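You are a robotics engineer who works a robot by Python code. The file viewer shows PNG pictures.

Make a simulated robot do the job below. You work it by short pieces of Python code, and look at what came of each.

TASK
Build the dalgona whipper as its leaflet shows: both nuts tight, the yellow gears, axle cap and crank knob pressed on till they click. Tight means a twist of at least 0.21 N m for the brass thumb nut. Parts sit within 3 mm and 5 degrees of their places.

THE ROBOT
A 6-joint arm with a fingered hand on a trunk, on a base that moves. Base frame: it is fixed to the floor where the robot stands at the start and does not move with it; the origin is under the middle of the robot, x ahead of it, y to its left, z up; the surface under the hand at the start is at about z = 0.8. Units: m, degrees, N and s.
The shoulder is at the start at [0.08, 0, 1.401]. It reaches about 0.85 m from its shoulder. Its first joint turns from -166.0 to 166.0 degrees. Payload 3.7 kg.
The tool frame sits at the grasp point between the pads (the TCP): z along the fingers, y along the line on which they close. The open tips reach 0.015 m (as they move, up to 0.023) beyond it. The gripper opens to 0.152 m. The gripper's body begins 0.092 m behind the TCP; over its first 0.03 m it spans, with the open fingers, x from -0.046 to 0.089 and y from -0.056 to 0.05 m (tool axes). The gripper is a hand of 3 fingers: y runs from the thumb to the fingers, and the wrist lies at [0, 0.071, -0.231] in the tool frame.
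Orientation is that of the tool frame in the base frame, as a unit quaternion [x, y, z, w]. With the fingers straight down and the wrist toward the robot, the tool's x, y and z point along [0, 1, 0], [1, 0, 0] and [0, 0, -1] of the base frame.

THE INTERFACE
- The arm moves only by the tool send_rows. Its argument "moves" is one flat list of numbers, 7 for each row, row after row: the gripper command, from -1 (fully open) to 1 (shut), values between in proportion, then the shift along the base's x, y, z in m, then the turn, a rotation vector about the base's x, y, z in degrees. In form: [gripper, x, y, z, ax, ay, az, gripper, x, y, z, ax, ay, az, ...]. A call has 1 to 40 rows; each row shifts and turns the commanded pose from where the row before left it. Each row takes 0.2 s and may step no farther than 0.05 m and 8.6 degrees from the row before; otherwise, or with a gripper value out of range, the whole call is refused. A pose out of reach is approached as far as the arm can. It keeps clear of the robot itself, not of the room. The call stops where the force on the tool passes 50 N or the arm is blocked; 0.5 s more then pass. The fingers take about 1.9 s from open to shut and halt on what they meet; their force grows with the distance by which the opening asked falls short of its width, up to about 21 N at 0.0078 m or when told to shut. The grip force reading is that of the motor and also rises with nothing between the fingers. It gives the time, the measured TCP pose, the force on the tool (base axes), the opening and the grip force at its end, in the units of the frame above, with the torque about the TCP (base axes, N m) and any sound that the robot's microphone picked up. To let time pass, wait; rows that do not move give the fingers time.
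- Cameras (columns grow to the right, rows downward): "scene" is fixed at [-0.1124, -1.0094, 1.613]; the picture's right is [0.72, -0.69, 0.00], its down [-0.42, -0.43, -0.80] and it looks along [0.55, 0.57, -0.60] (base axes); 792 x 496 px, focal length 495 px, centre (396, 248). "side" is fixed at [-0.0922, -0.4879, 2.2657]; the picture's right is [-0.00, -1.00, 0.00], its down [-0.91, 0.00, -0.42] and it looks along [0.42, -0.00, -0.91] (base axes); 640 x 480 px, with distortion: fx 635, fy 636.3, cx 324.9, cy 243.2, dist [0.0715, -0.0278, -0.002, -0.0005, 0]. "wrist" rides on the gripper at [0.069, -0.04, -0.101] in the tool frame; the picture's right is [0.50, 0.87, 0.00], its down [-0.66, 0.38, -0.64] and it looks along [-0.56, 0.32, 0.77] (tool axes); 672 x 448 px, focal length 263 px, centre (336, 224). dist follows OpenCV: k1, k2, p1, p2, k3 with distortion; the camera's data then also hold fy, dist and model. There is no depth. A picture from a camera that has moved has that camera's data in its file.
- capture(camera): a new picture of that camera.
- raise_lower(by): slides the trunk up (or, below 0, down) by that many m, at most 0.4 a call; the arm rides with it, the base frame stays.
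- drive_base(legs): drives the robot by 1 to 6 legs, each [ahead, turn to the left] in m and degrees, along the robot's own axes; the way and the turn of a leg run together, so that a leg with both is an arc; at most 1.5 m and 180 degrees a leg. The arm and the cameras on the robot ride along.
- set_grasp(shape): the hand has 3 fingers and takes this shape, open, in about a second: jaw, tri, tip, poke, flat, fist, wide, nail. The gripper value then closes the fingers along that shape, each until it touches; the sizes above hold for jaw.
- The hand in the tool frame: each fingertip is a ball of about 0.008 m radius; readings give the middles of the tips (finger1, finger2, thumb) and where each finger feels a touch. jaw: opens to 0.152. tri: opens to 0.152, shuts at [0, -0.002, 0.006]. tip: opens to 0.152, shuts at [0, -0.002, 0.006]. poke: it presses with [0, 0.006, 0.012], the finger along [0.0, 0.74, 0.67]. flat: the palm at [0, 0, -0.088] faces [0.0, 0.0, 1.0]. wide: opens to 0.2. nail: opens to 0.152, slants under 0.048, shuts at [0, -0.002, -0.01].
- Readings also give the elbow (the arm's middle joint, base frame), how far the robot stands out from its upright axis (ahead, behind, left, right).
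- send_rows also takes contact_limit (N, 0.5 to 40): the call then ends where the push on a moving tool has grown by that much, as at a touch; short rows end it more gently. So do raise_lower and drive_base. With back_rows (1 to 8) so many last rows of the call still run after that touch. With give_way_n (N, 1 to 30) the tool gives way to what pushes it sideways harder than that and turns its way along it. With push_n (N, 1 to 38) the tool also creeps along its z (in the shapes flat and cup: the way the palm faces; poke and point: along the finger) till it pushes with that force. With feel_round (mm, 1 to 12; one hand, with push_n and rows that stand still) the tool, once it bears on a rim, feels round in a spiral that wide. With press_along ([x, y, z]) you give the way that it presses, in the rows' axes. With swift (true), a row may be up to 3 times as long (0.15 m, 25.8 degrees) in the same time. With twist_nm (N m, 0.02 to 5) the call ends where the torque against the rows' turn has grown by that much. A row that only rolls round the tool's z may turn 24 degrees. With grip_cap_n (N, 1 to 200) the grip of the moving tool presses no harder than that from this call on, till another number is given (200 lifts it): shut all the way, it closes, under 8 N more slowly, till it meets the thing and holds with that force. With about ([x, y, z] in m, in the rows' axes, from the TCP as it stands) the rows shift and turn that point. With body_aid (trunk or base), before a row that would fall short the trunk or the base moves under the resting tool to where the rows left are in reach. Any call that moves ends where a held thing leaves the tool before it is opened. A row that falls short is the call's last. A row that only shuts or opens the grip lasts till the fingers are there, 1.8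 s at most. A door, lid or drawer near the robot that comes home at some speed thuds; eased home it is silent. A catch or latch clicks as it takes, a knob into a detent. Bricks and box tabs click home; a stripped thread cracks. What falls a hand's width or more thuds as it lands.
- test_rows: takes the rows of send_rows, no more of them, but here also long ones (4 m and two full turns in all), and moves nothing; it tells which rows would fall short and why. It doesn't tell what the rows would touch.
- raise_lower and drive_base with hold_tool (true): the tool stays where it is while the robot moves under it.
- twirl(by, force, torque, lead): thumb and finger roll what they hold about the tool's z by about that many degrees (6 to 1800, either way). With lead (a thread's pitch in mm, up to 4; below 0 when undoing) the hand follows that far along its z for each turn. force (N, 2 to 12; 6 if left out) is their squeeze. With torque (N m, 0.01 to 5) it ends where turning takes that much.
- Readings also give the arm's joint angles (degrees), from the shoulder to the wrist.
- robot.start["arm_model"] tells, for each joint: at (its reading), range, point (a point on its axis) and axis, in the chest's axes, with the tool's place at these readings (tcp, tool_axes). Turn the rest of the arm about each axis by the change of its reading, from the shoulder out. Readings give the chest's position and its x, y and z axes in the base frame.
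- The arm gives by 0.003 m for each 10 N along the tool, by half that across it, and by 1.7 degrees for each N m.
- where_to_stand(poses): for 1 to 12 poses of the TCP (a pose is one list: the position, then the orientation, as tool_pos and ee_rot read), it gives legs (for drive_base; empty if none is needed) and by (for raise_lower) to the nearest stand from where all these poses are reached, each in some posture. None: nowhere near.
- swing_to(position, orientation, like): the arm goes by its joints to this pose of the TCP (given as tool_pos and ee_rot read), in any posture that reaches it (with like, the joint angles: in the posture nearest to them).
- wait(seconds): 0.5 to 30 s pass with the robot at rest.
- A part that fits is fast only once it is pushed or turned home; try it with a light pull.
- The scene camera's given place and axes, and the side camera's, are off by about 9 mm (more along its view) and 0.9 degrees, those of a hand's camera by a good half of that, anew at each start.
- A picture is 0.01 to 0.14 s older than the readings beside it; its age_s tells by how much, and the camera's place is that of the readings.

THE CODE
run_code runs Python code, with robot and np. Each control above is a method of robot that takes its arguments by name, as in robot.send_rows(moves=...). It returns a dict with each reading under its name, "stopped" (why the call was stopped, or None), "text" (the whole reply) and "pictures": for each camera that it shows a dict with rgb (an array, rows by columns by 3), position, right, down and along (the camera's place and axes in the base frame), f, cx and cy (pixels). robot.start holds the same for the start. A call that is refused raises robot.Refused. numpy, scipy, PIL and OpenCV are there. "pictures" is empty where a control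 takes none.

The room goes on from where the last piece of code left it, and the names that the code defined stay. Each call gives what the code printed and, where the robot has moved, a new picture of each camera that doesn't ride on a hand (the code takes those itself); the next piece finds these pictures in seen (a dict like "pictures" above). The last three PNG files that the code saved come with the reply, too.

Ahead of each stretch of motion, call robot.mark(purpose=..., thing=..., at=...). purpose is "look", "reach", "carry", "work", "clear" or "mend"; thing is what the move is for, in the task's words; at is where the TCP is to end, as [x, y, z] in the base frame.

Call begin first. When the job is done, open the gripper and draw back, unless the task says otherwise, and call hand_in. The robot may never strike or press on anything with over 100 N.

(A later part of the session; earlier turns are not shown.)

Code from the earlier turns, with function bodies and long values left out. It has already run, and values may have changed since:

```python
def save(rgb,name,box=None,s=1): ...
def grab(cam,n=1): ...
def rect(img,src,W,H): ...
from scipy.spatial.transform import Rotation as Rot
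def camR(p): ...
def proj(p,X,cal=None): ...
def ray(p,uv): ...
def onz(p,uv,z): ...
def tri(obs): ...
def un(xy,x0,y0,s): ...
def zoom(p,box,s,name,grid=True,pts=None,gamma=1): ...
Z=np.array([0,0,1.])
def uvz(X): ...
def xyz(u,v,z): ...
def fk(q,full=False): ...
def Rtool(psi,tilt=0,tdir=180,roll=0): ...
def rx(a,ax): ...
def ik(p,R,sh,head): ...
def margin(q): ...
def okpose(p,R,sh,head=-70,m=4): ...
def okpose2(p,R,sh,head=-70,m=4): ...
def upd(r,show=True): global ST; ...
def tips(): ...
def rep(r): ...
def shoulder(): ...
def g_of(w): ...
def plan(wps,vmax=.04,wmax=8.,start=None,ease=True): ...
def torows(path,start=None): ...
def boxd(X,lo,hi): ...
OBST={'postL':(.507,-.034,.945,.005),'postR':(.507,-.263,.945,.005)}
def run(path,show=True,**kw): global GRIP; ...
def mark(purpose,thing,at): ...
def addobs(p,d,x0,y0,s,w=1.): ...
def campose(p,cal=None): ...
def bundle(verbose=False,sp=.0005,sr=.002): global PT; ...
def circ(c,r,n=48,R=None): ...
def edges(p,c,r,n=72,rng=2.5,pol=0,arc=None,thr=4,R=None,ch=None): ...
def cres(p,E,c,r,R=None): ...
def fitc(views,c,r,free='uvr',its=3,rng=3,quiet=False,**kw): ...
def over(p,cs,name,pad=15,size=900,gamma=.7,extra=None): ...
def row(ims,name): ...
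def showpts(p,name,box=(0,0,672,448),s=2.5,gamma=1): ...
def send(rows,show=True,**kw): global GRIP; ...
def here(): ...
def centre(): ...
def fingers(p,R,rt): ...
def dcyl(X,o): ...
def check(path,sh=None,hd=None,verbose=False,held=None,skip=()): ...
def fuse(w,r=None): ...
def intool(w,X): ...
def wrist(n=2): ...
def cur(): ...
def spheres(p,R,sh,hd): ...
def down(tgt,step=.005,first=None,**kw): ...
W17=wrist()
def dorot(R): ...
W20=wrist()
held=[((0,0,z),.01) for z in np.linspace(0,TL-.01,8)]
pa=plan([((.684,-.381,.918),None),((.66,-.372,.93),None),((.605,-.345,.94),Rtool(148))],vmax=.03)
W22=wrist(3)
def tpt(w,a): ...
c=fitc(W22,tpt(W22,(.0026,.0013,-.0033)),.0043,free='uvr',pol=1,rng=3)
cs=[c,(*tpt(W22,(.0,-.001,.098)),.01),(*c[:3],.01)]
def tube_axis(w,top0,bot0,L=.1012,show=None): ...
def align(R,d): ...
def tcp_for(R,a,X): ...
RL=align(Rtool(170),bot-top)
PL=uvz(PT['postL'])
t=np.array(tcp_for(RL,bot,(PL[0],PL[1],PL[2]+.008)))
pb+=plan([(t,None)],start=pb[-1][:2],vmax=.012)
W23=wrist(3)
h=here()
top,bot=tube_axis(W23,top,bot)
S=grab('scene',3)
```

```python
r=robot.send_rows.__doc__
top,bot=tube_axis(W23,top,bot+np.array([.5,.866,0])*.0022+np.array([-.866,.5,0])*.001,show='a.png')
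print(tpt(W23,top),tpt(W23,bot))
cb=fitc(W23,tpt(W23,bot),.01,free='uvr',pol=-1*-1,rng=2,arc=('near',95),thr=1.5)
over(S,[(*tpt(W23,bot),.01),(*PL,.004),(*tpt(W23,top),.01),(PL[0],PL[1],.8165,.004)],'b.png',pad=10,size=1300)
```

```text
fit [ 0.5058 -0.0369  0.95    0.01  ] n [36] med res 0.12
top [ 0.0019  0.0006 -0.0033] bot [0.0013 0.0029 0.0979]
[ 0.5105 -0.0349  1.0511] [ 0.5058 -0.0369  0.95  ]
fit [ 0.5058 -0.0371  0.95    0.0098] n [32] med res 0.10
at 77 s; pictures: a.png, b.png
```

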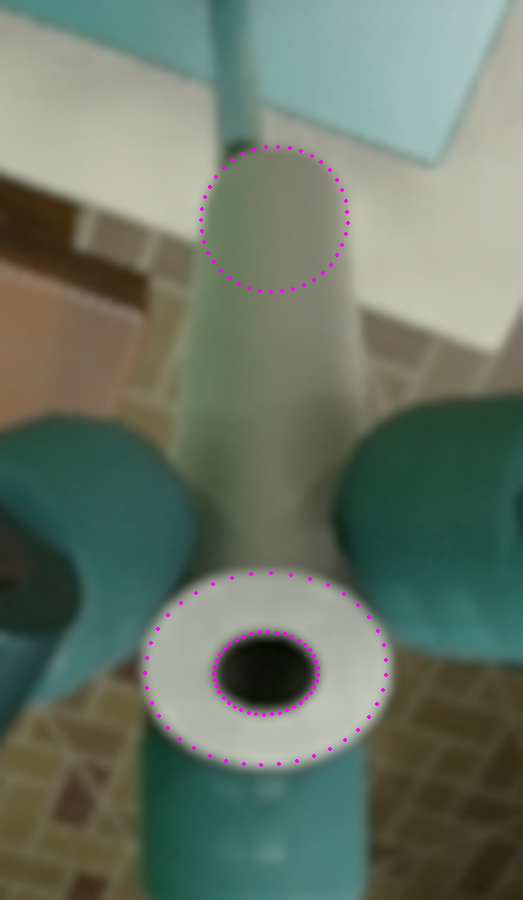

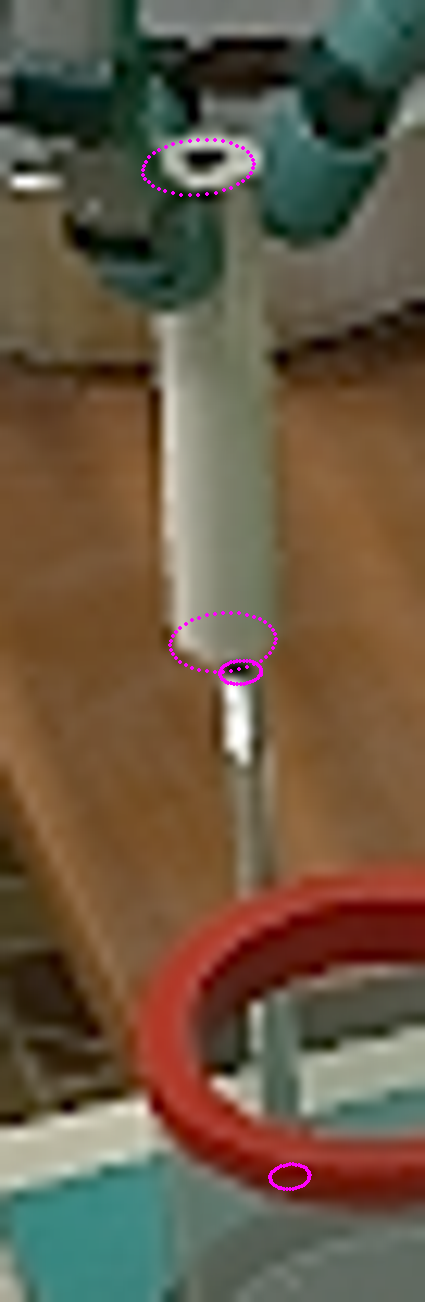

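```python
RL=align(cur()[1],bot-top)
t=np.array(tcp_for(RL,bot,(PL[0],PL[1],PL[2]+.004)))
run(plan([(t,RL)],vmax=.004,wmax=1.6))
W24=wrist(3)
top,bot=tube_axis(W24,top,bot)
print(tpt(W24,top),tpt(W24,bot))
S=grab('scene',3)
row([over(W24,[(*tpt(W24,bot),.01),(*PL,.004),(PL[0],PL[1],.8165,.004),(PL[0],PL[1],.90,.004)],None,pad=20,size=1000),over(S,[(*tpt(W24,bot),.01),(*PL,.004)],None,pad=20)],'a.png')
```

```text
t 78.4 stop None | uvz [ 0.5098 -0.0337  1.0414] psi 170.0 zaxis [ 0.021 -0.012 -1.   ] F [-0.1  0.4  0.6] T [-0.019 -0.007  0.02 ] w 0.0148 gf 10.2 q [-99.6, 10.0, 0.0, 116.2, -35.6, -100.2, -135.4] ch 1.475
    fingertips: [[0.0154, 0.0083, 0.0044], [-0.0125, 0.0073, 0.0061], [0.0006, -0.0141, 0.006]]
    touch: [[0.0102, 0.0059, 0.0053], [-0.0057, 0.0053, 0.0065], [0.0009, -0.009, 0.0064]]
    joints allow a turn about the tool's z of: [30.0, -40.0]
fit [ 0.5096 -0.0364  0.9438  0.01  ] n [37] med res 0.20
top [ 0.002   0.0007 -0.0033] bot [0.0024 0.0021 0.0979]
[ 0.5089 -0.0351  1.0451] [ 0.5096 -0.0364  0.9438]
at 78 s; pictures: scene, side, a.png
```

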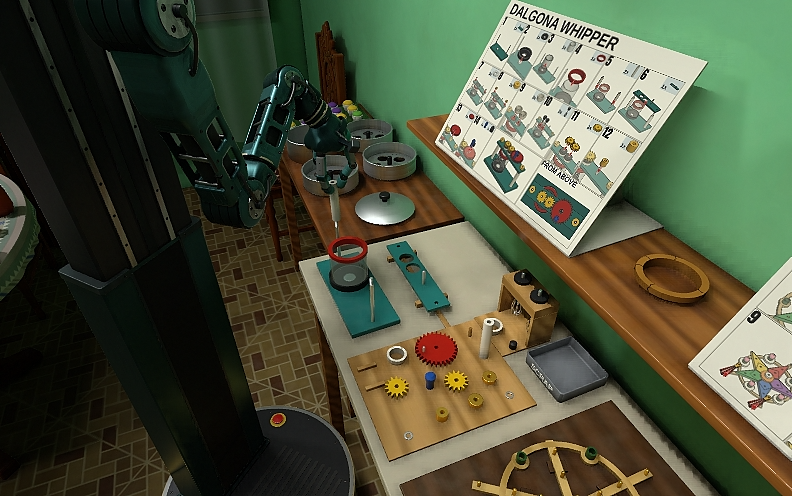

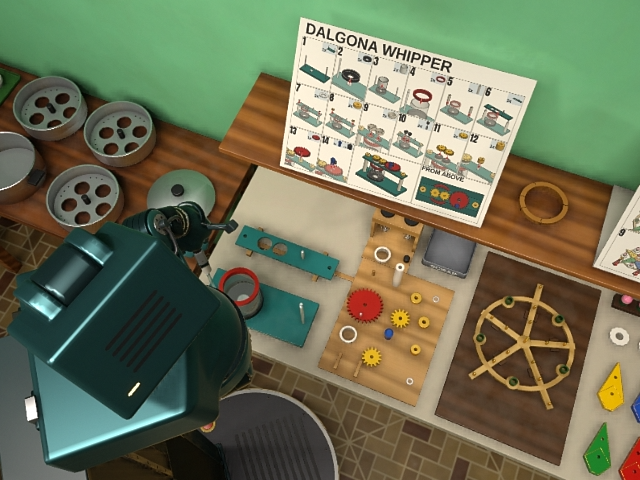

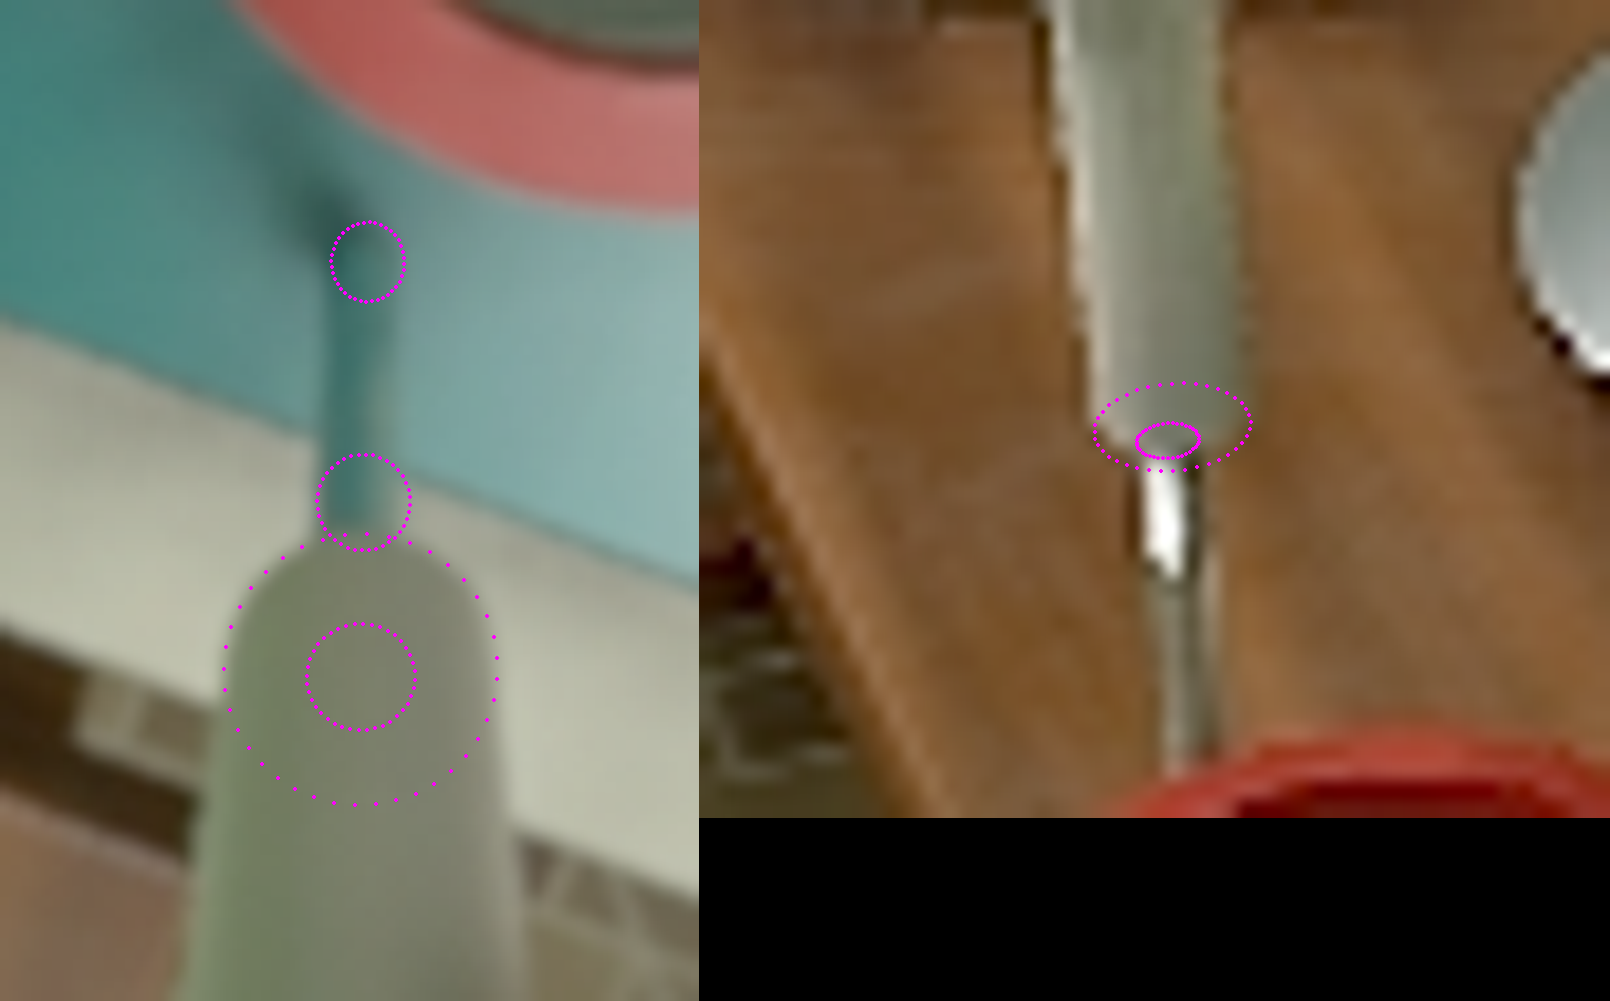

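```python
r=send([(None,(-.0002,.001,-.0015))]+[(None,(0,0,-.003))]*6,contact_limit=2.5)
W25=wrist(2)
top,bot=tube_axis(W25,top,bot); print(tpt(W25,top),tpt(W25,bot))
over(W25,[(*tpt(W25,bot),.01),(*tpt(W25,top),.01),(PL[0],PL[1],.8165,.004)],'a.png',pad=20)
```

```text
t 80.3 stop None | uvz [ 0.5101 -0.0324  1.0233] psi 170.0 zaxis [ 0.021 -0.012 -1.   ] F [ 0.6  0.6 -0.4] T [-0.001  0.032 -0.03 ] w 0.0151 gf 9.7 q [-99.6, 8.8, 0.0, 113.1, -35.2, -96.8, -132.9] ch 1.475
    fingertips: [[0.0154, 0.0083, 0.0044], [-0.0125, 0.0073, 0.0061], [0.0006, -0.0141, 0.006]]
    touch: [[0.0109, 0.0058, 0.005], [-0.0063, 0.0041, 0.0064], [0.0007, -0.0089, 0.0051]]
    joints allow a turn about the tool's z of: [30.0, -40.0]
fit [ 0.5097 -0.0347  0.9252  0.01  ] n [38] med res 0.16
top [ 0.0021  0.0006 -0.0033] bot [0.0016 0.0023 0.0979]
[ 0.5092 -0.0343  1.0264] [ 0.5097 -0.0347  0.9252]
at 80 s; pictures: scene, side, a.png
```

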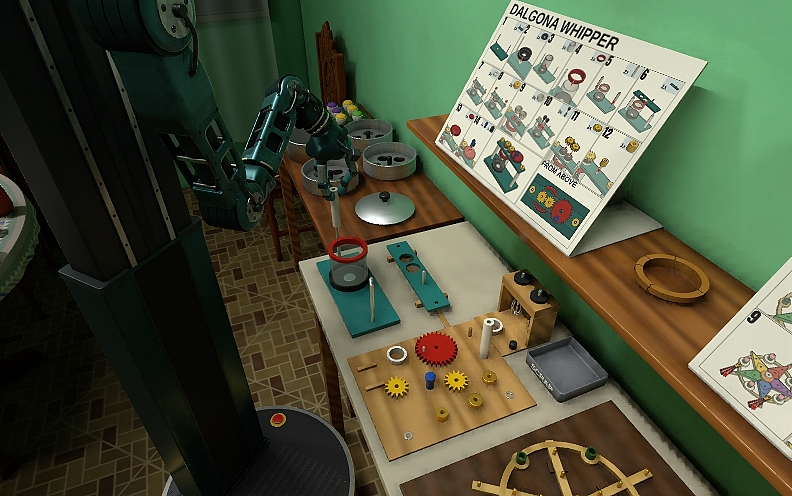

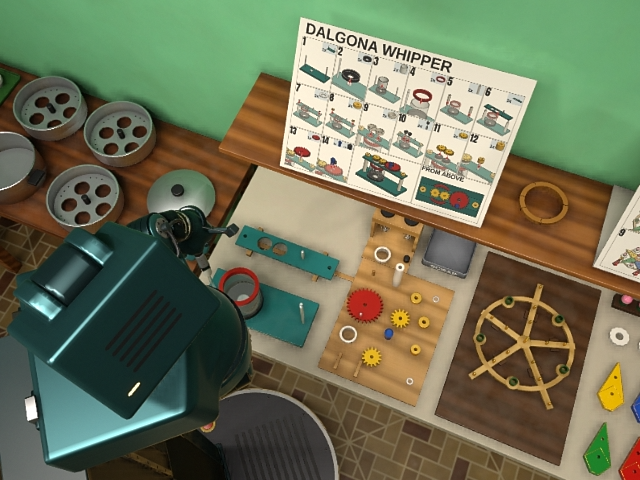

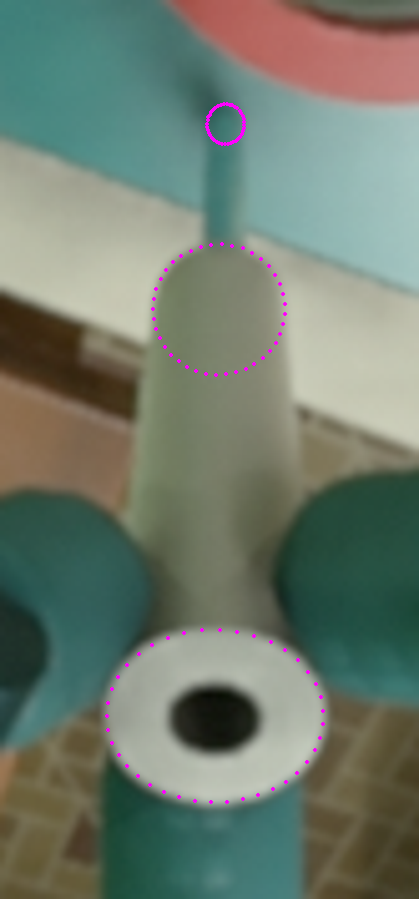

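```python
r=send([(None,(-.0002,-.0004,-.015))]+[(None,(0,0,-.015))]*5+[(None,(0,0,-.008))]+[(None,(0,0,-.003))]*5,contact_limit=4.5)
W26=wrist(2)
top,bot=tube_axis(W26,top,bot); print(tpt(W26,top),tpt(W26,bot))
showpts(W26,'a.png',(200,60,480,360),3.5,gamma=.7)
```

```text
t 81.3 stop stopped in row 1: the force on the tool changed by as much as was asked; the commanded pose now lies on the row's line, as far along as the tool got | uvz [ 0.5106 -0.0314  1.0199] psi 170.0 zaxis [ 0.02  -0.014 -1.   ] F [0.1 0.  1.5] T [-0.014  0.037  0.02 ] w 0.0163 gf 12.0 q [-99.6, 8.5, 0.0, 112.7, -35.1, -96.2, -132.6] ch 1.475
    fingertips: [[0.0155, 0.0083, 0.0051], [-0.0125, 0.0073, 0.0061], [0.0003, -0.0149, 0.0056]]
    touch: [[0.01, 0.0059, 0.0045], [-0.0068, 0.0051, 0.0064], [0.0011, -0.009, 0.0049]]
    joints allow a turn about the tool's z of: [30.0, -40.0]
    stopped in row 1: the force on the tool changed by as much as was asked; the commanded pose now lies on the row's line, as far along as the tool got
fit [ 0.5094 -0.034   0.9221  0.01  ] n [38] med res 0.19
top [ 0.0016  0.0009 -0.0033] bot [0.0015 0.0031 0.0978]
[ 0.5096 -0.0332  1.0233] [ 0.5094 -0.034   0.9221]
at 81 s; pictures: scene, side, a.png
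```

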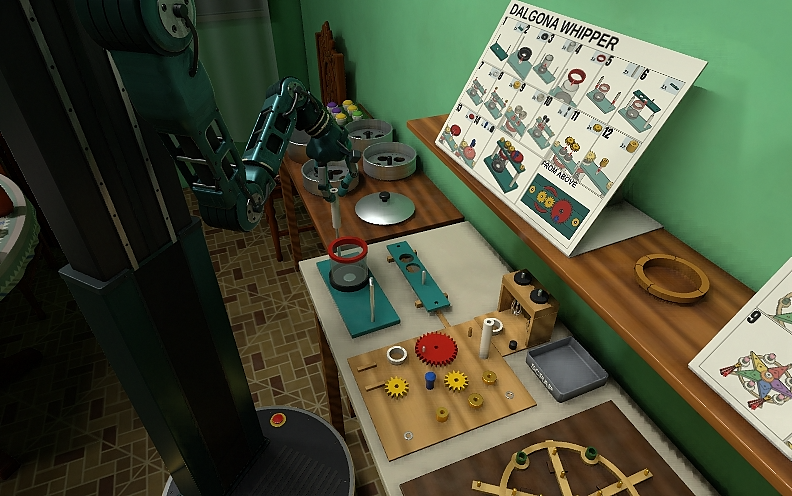

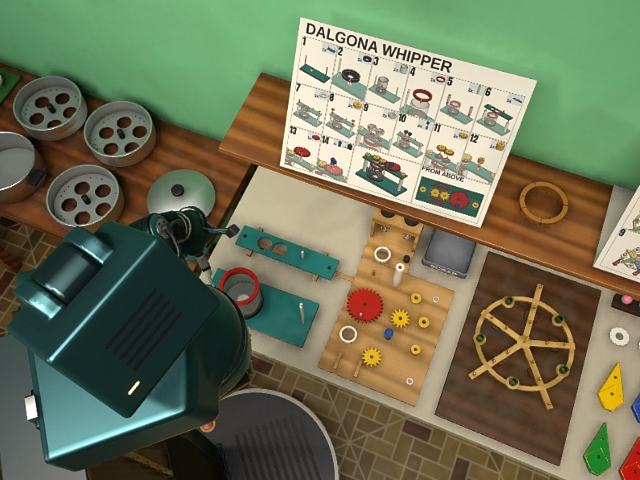

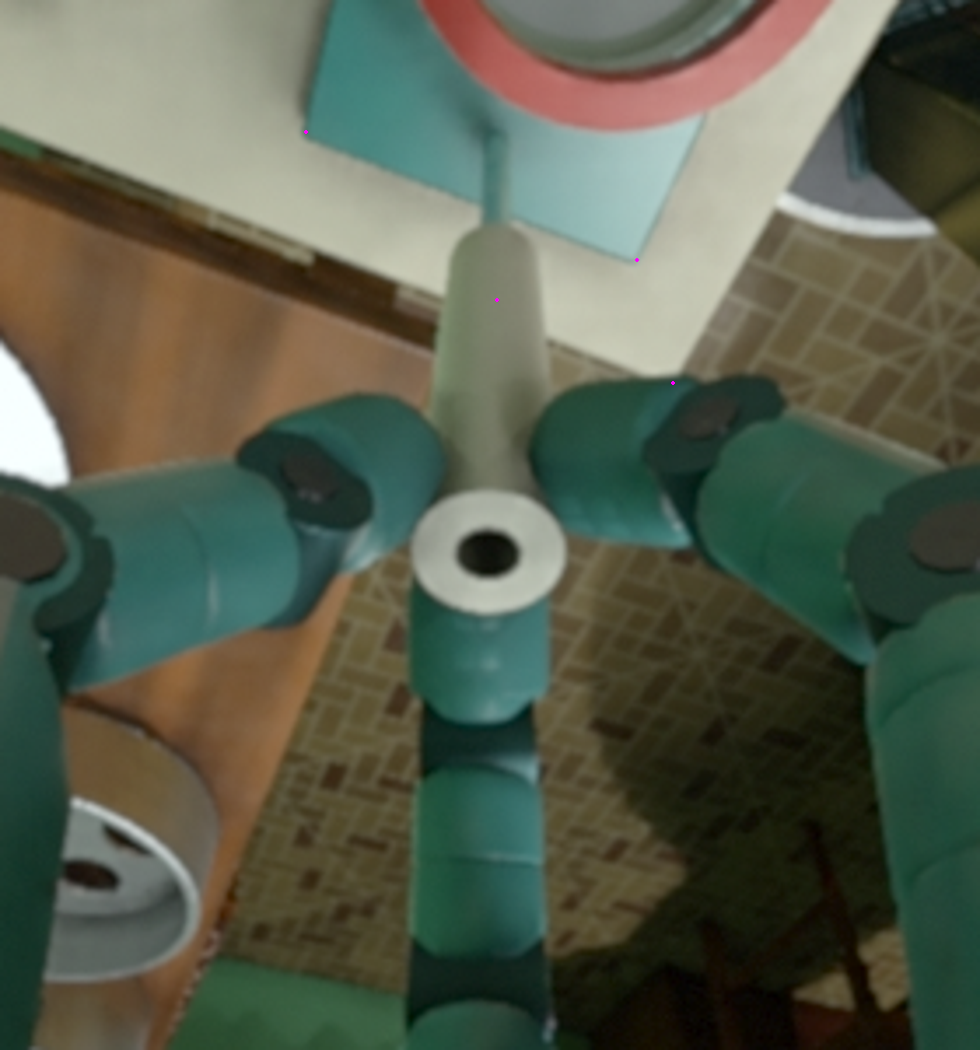

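```python
r=send([(None,(-.0003,-.0014,.0005)),(None,(0,0,-.002)),(None,(0,0,-.002)),(None,(0,0,-.003))]+[(None,(0,0,-.0145))]*6+[(None,(0,0,-.003))]*6,contact_limit=4)
W26=wrist(2)
top,bot=tube_axis(W26,top,bot); print(tpt(W26,top),tpt(W26,bot))
showpts(W26,'a.png',(200,60,480,360),3.5,gamma=.7)
```

```text
t 82.7 stop stopped in row 4: the force on the tool changed by as much as was asked; the commanded pose now lies on the row's line, as far along as the tool got | uvz [ 0.5096 -0.033   1.0187] psi 170.1 zaxis [ 0.02  -0.014 -1.   ] F [0.7 0.4 0.1] T [0.009 0.004 0.03 ] w 0.0163 gf 13.7 q [-99.5, 8.2, 0.0, 112.9, -35.1, -96.1, -132.5] ch 1.475
    fingertips: [[0.0154, 0.0096, 0.0048], [-0.0113, 0.0068, 0.0044], [0.0003, -0.0149, 0.0056]]
    touch: [[0.0104, 0.0059, 0.0048], [-0.0055, 0.0054, 0.0046], [0.001, -0.0079, 0.0048]]
    joints allow a turn about the tool's z of: [30.0, -40.0]
    stopped in row 4: the force on the tool changed by as much as was asked; the commanded pose now lies on the row's line, as far along as the tool got
fit [ 0.509  -0.0331  0.9202  0.01  ] n [37] med res 0.11
top [ 0.0021  0.0012 -0.0033] bot [-0.0009  0.0027  0.0978]
[ 0.5079 -0.0351  1.0214] [ 0.509  -0.0331  0.9202]
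at 83 s; pictures: scene, side, a.png
```

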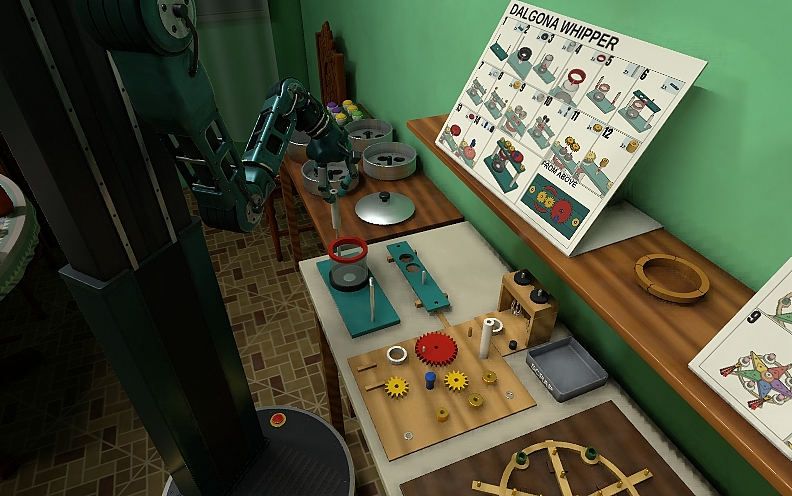

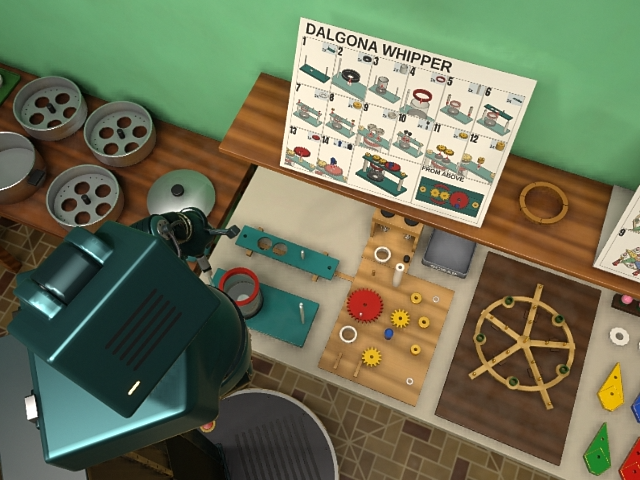

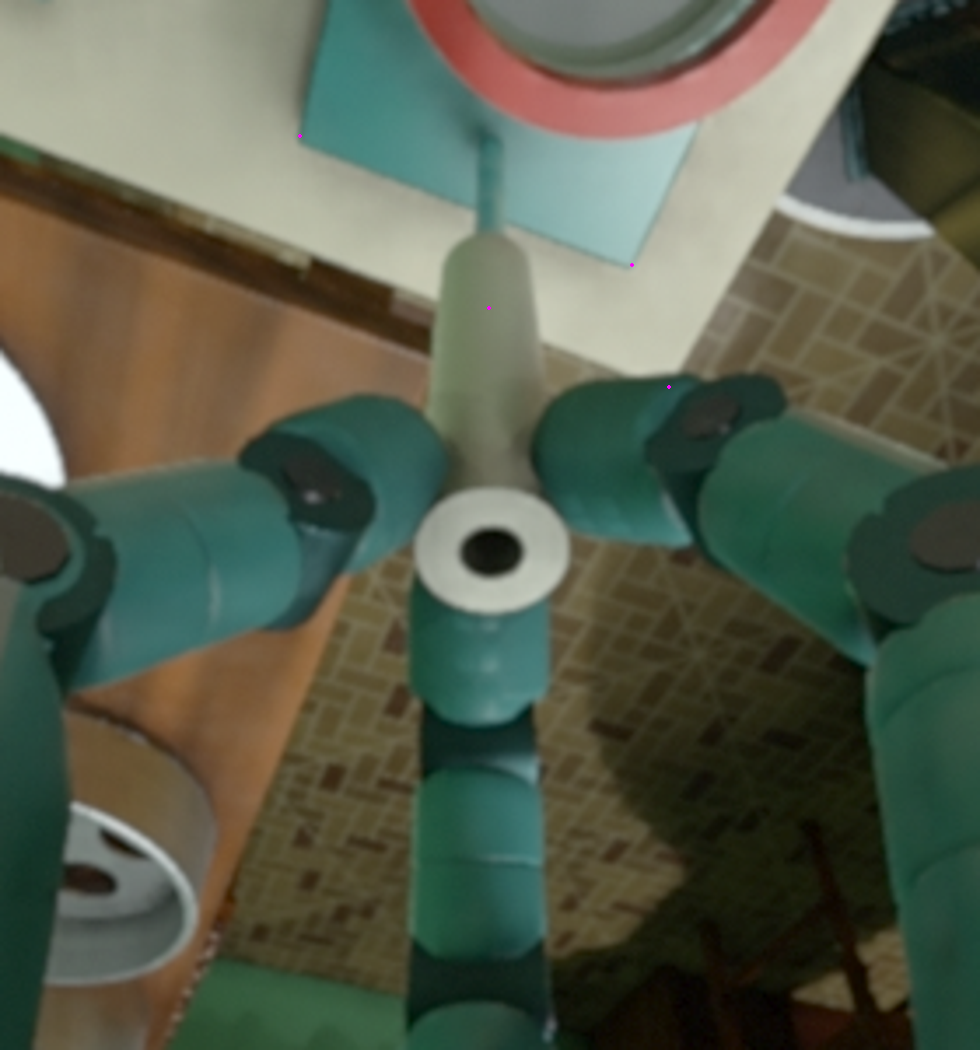

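```python
mark('mend','white spacer',(.509,-.034,1.022))
r=send([(None,(0,0,.0035))])
W27=wrist(4)
top,bot=tube_axis(W27,top,bot); print(tpt(W27,top),tpt(W27,bot))
PTS=np.vstack([circ((*tpt(W27,bot),),.01),circ((PL[0],PL[1],.8165),.004,16),circ((PL[0],PL[1],.88),.004,16),[PT['b_fl'],PT['b_nl']],circ((.5094,-.1089,.910),.0462,120)])
zoom(W27,(275,60,405,170),12,'a.png',pts=proj(W27,PTS),gamma=.8)
zoom(W17,(250,280,330,350),12,'b.png',pts=proj(W17,np.vstack([circ((PL[0],PL[1],z),.004,16) for z in(.941,.922,.90)])),gamma=.7)
```

```text
t 83.4 stop None | uvz [ 0.5095 -0.0337  1.0226] psi 170.1 zaxis [ 0.021 -0.012 -1.   ] F [0.2 0.6 0.3] T [ 0.029 -0.021  0.01 ] w 0.0149 gf 9.7 q [-99.5, 8.4, 0.0, 113.5, -35.1, -96.7, -133.0] ch 1.477
    fingertips: [[0.0154, 0.0096, 0.0048], [-0.012, 0.0075, 0.0054], [0.0002, -0.0136, 0.0057]]
    touch: [[0.0097, 0.0062, 0.0048], [-0.0052, 0.0056, 0.0059], [0.0011, -0.009, 0.0058]]
    joints allow a turn about the tool's z of: [30.0, -40.0]
fit [ 0.5088 -0.0345  0.9242  0.01  ] n [37] med res 0.12
top [ 0.0022  0.0008 -0.0033] bot [0.0002 0.0031 0.0979]
[ 0.5086 -0.0357  1.0254] [ 0.5088 -0.0345  0.9242]
at 83 s; pictures: scene, side, a.png, b.png
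```

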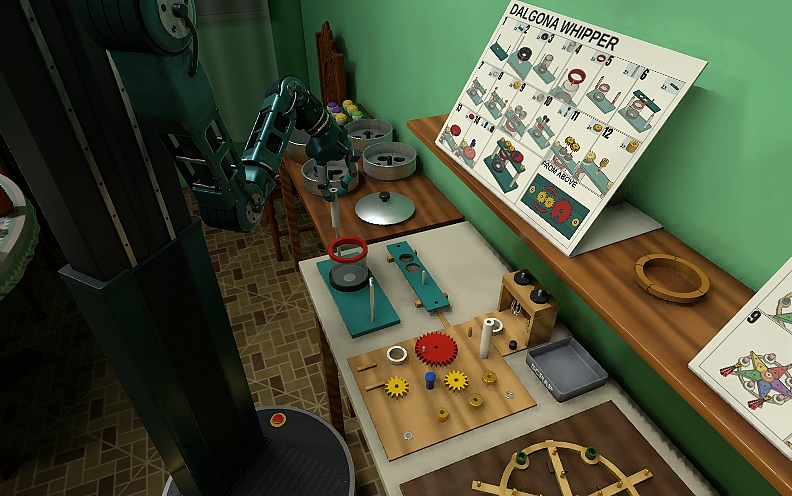

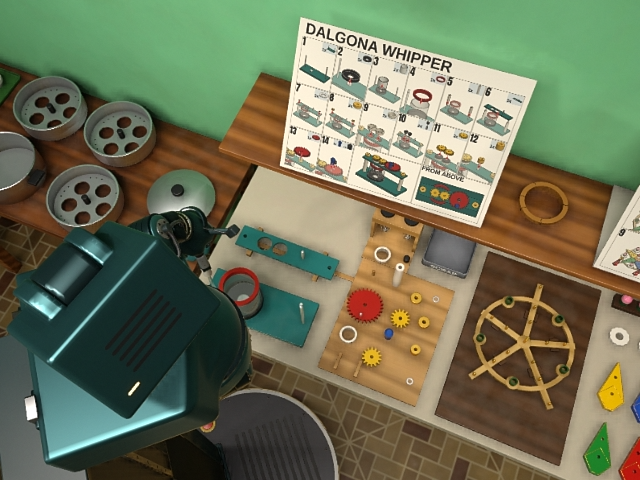

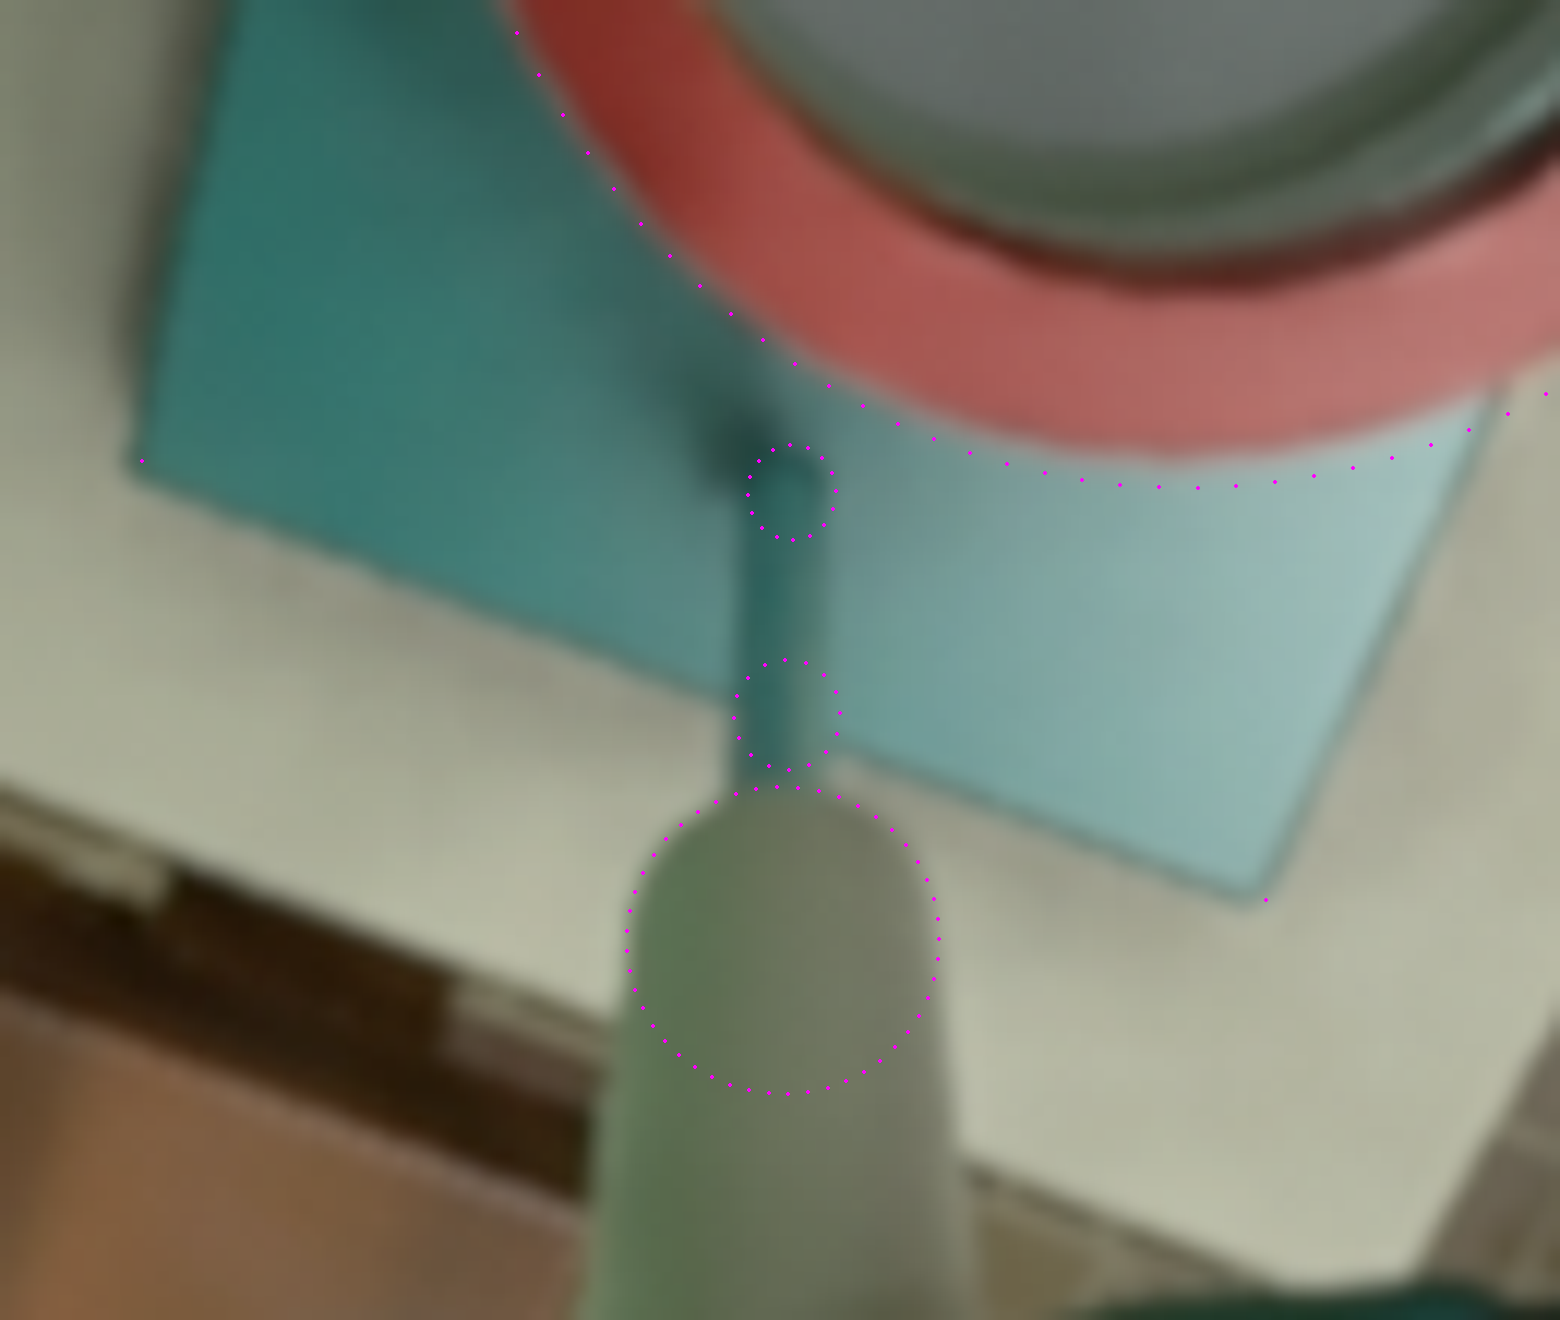

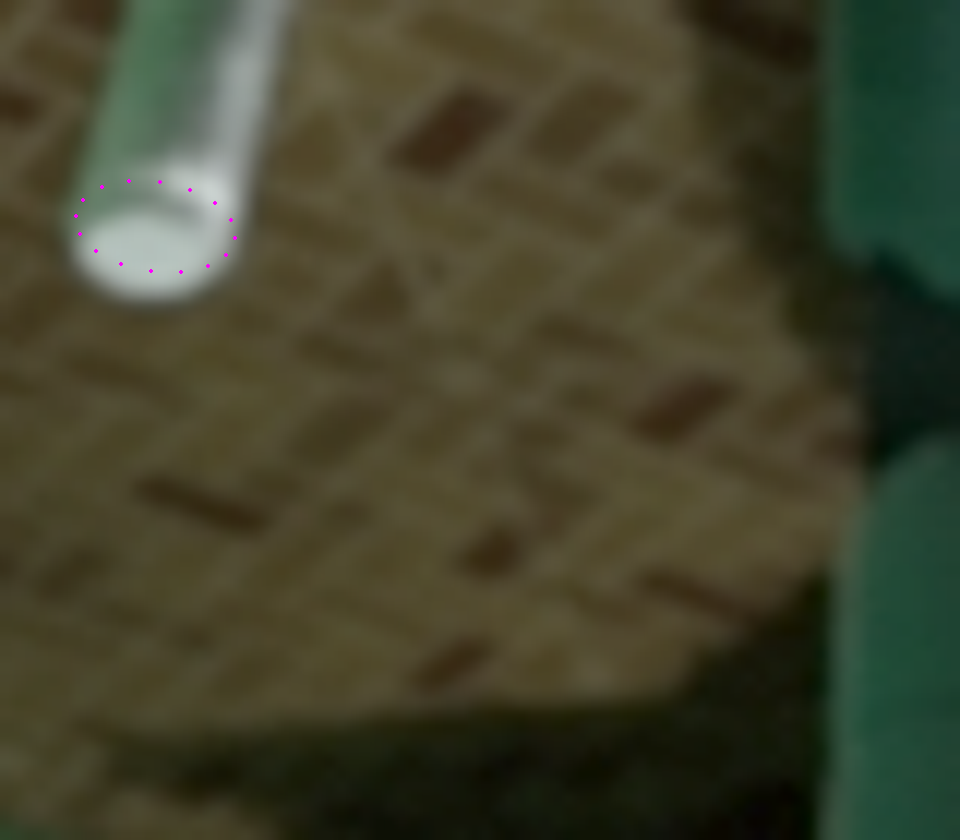

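```python
mark('carry','white spacer',(.509,-.034,.915))
r=send([(None,(.0006,-.0014,0)),(None,(0,0,-.001))]+[(None,(0,0,-.002))]*5,contact_limit=2.5)
W28=wrist(3)
top,bot=tube_axis(W28,top,bot); print(tpt(W28,top),tpt(W28,bot))
```

```text
t 85.3 stop None | uvz [ 0.5102 -0.0342  1.0112] psi 170.1 zaxis [ 0.021 -0.012 -1.   ] F [-0.6 -0.1  0.3] T [ 0.001 -0.032  0.02 ] w 0.0153 gf 9.7 q [-99.3, 7.6, 0.0, 111.9, -34.9, -94.6, -131.8] ch 1.477
    fingertips: [[0.0154, 0.0096, 0.0048], [-0.012, 0.0075, 0.0054], [0.0002, -0.0136, 0.0057]]
    touch: [[0.0099, 0.0065, 0.0048], [-0.0064, 0.0059, 0.0064], [0.0012, -0.0087, 0.0058]]
    joints allow a turn about the tool's z of: [30.0, -40.0]
fit [ 0.5095 -0.0333  0.913   0.01  ] n [38] med res 0.21
top [ 0.0022  0.0008 -0.0033] bot [-0.0016  0.0035  0.0978]
[ 0.5094 -0.0363  1.0142] [ 0.5095 -0.0333  0.9129]
at 85 s; pictures: scene, side
```

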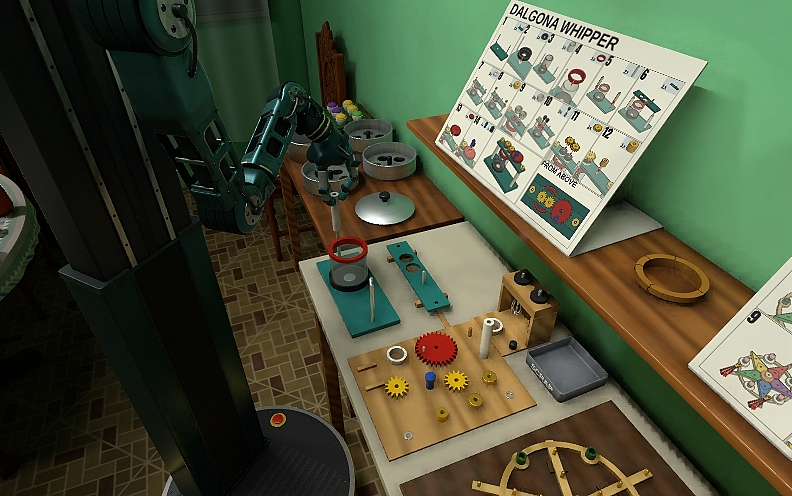

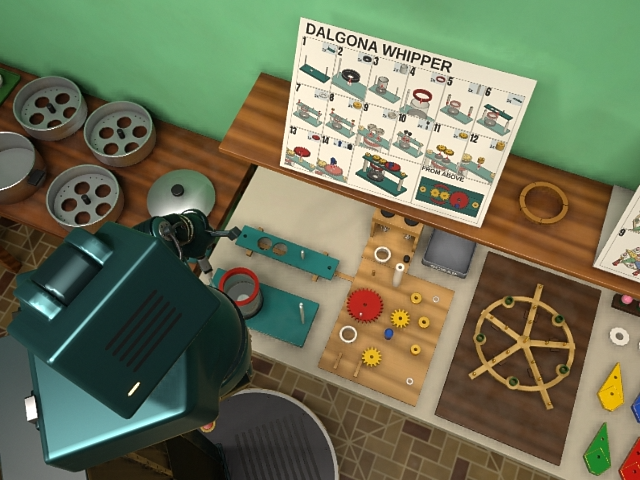

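```python
r=send([(None,(0,.0008,-.008))]+[(None,(0,0,-.0155))]*5+[(None,(0,0,-.003))]*6,contact_limit=4.5)
W29=wrist(2)
top,bot=tube_axis(W29,top,bot); print(tpt(W29,top),tpt(W29,bot))
showpts(W29,'a.png',(200,60,480,360),3.5,gamma=.7)
```

```text
t 90.7 stop stopped in row 12: the force on the tool changed by as much as was asked; the commanded pose now lies on the row's line, as far along as the tool got | uvz [ 0.5095 -0.0334  0.9123] psi 170.1 zaxis [ 0.021 -0.012 -1.   ] F [0.6 2.9 1.5] T [ 0.008  0.035 -0.02 ] w 0.0164 gf 13.9 q [-99.5, 4.5, 0.0, 93.6, -35.9, -77.2, -119.2] ch 1.477
    fingertips: [[0.0154, 0.0081, 0.0052], [-0.0119, 0.007, 0.0051], [0.0007, -0.0141, 0.0046]]
    touch: [[0.0099, 0.0059, 0.0051], [-0.0054, 0.0045, 0.0058], [0.0011, -0.0075, 0.0055]]
    joints allow a turn about the tool's z of: [70.0, -40.0]
    stopped in row 12: the force on the tool changed by as much as was asked; the commanded pose now lies on the row's line, as far along as the tool got
fit [ 0.5135 -0.0399  0.8133  0.01  ] n [7] med res 1.03
top [ 0.0018  0.0013 -0.0034] bot [ 0.0049 -0.0029  0.0981]
[ 0.5077 -0.0348  0.9146] [ 0.5135 -0.0399  0.8133]
at 91 s; pictures: scene, side, a.png
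```

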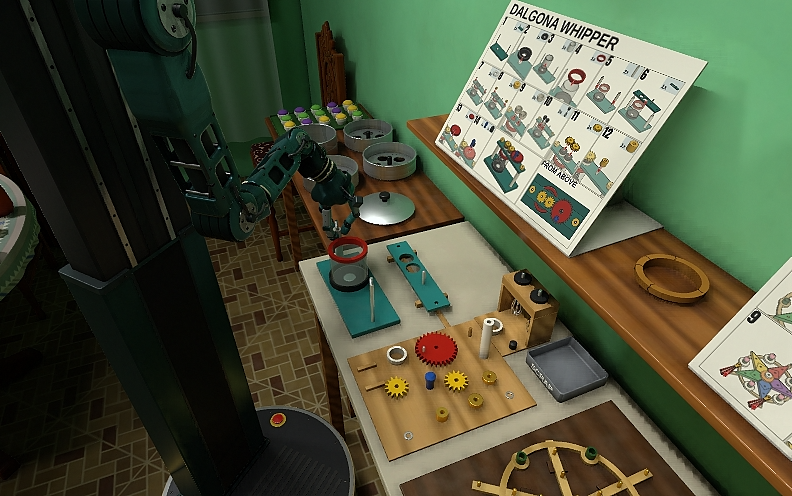

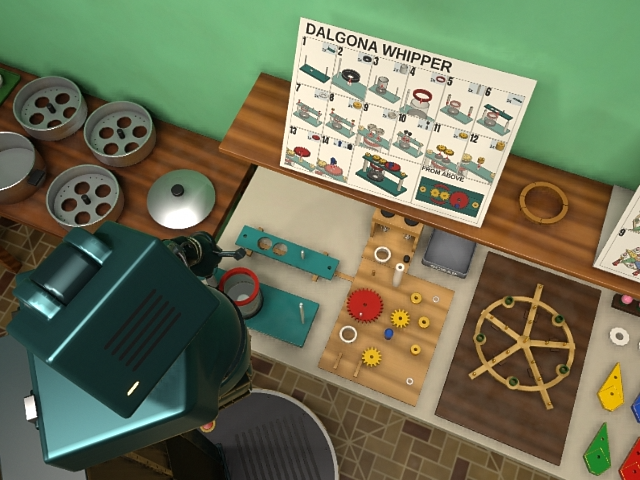

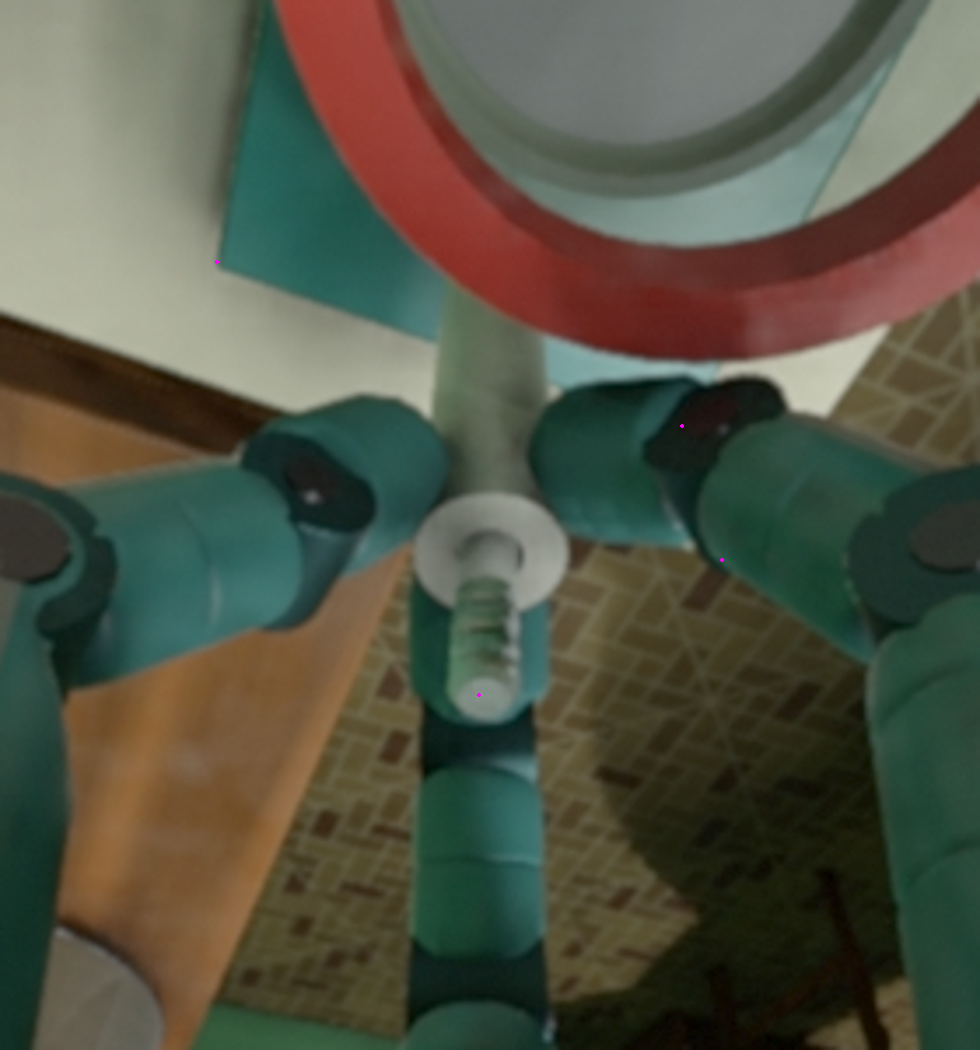

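```python
addobs(W29,{'postL':(483,700),'b_fl':(218,266)},200,60,3.5,.7)
OBST['tubeL']=(.5091,-.035,.915,.01); OBST['peg1']=(.686,-.382,.831,.004)
mark('clear','white spacer',(.509,-.034,.965))
send([(g_of(.032),(0,.0005,0))],show=False)
T2=np.array([.6845,-.4422])
pa=plan([((.5095,-.034,.945),None),((.513,-.045,.97),Rtool(169)),((.575,-.2,.975),Rtool(155,6),g_of(.04)),((.66,-.41,.945),Rtool(140,10)),((*T2,.928),Rtool(138,7))],vmax=.04,wmax=6)
check(pa)
mark('reach','white spacer',(*T2,.893))
run(pa)
W30=wrist(); h=here()
c=fitc(W30,(*T2,.9067),.0098,free='uvr',pol=-1,rng=5); c2=fitc(W30,c[:3],.0045,free='uvr',pol=1,rng=3); print(h,intool(W30,c))
showpts(W30,'a.png')
```

```text
rows 14 min shelf,table,obst,margin [ 0.022  0.165  0.007 21.722] {'postL': 0.01, 'tube2': 0.012, 'cup': 0.009, 'tubeL': 0.007} max dq [ 7.  6.  0. 10.  3.  7.  5.] end q [ -31.   18.    0.   77.  -17.  -52. -150.]
t 95.4 stop None | uvz [ 0.6839 -0.4442  0.9281] psi 137.9 zaxis [ 0.122 -0.001 -0.993] F [ 0.4 -0.9  0.7] T [-0.026  0.012  0.04 ] w 0.0404 gf 0.0 q [-31.0, 17.8, 0.0, 77.6, -16.2, -52.5, -150.4] ch 1.477
    fingertips: [[0.0251, 0.0136, 0.0063], [-0.0233, 0.0138, 0.0059], [0.0002, -0.0279, 0.0063]]
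    joints allow a turn about the tool's z of: [120.0, -10.0]
fit [ 0.6835 -0.4411  0.9067  0.0101] n [62] med res 0.10
fit [ 0.6835 -0.4411  0.9067  0.0043] n [72] med res 0.00
[ 0.684  -0.4439  0.9285] [-0.      0.0043  0.0215]
at 95 s; pictures: scene, side, a.png
```

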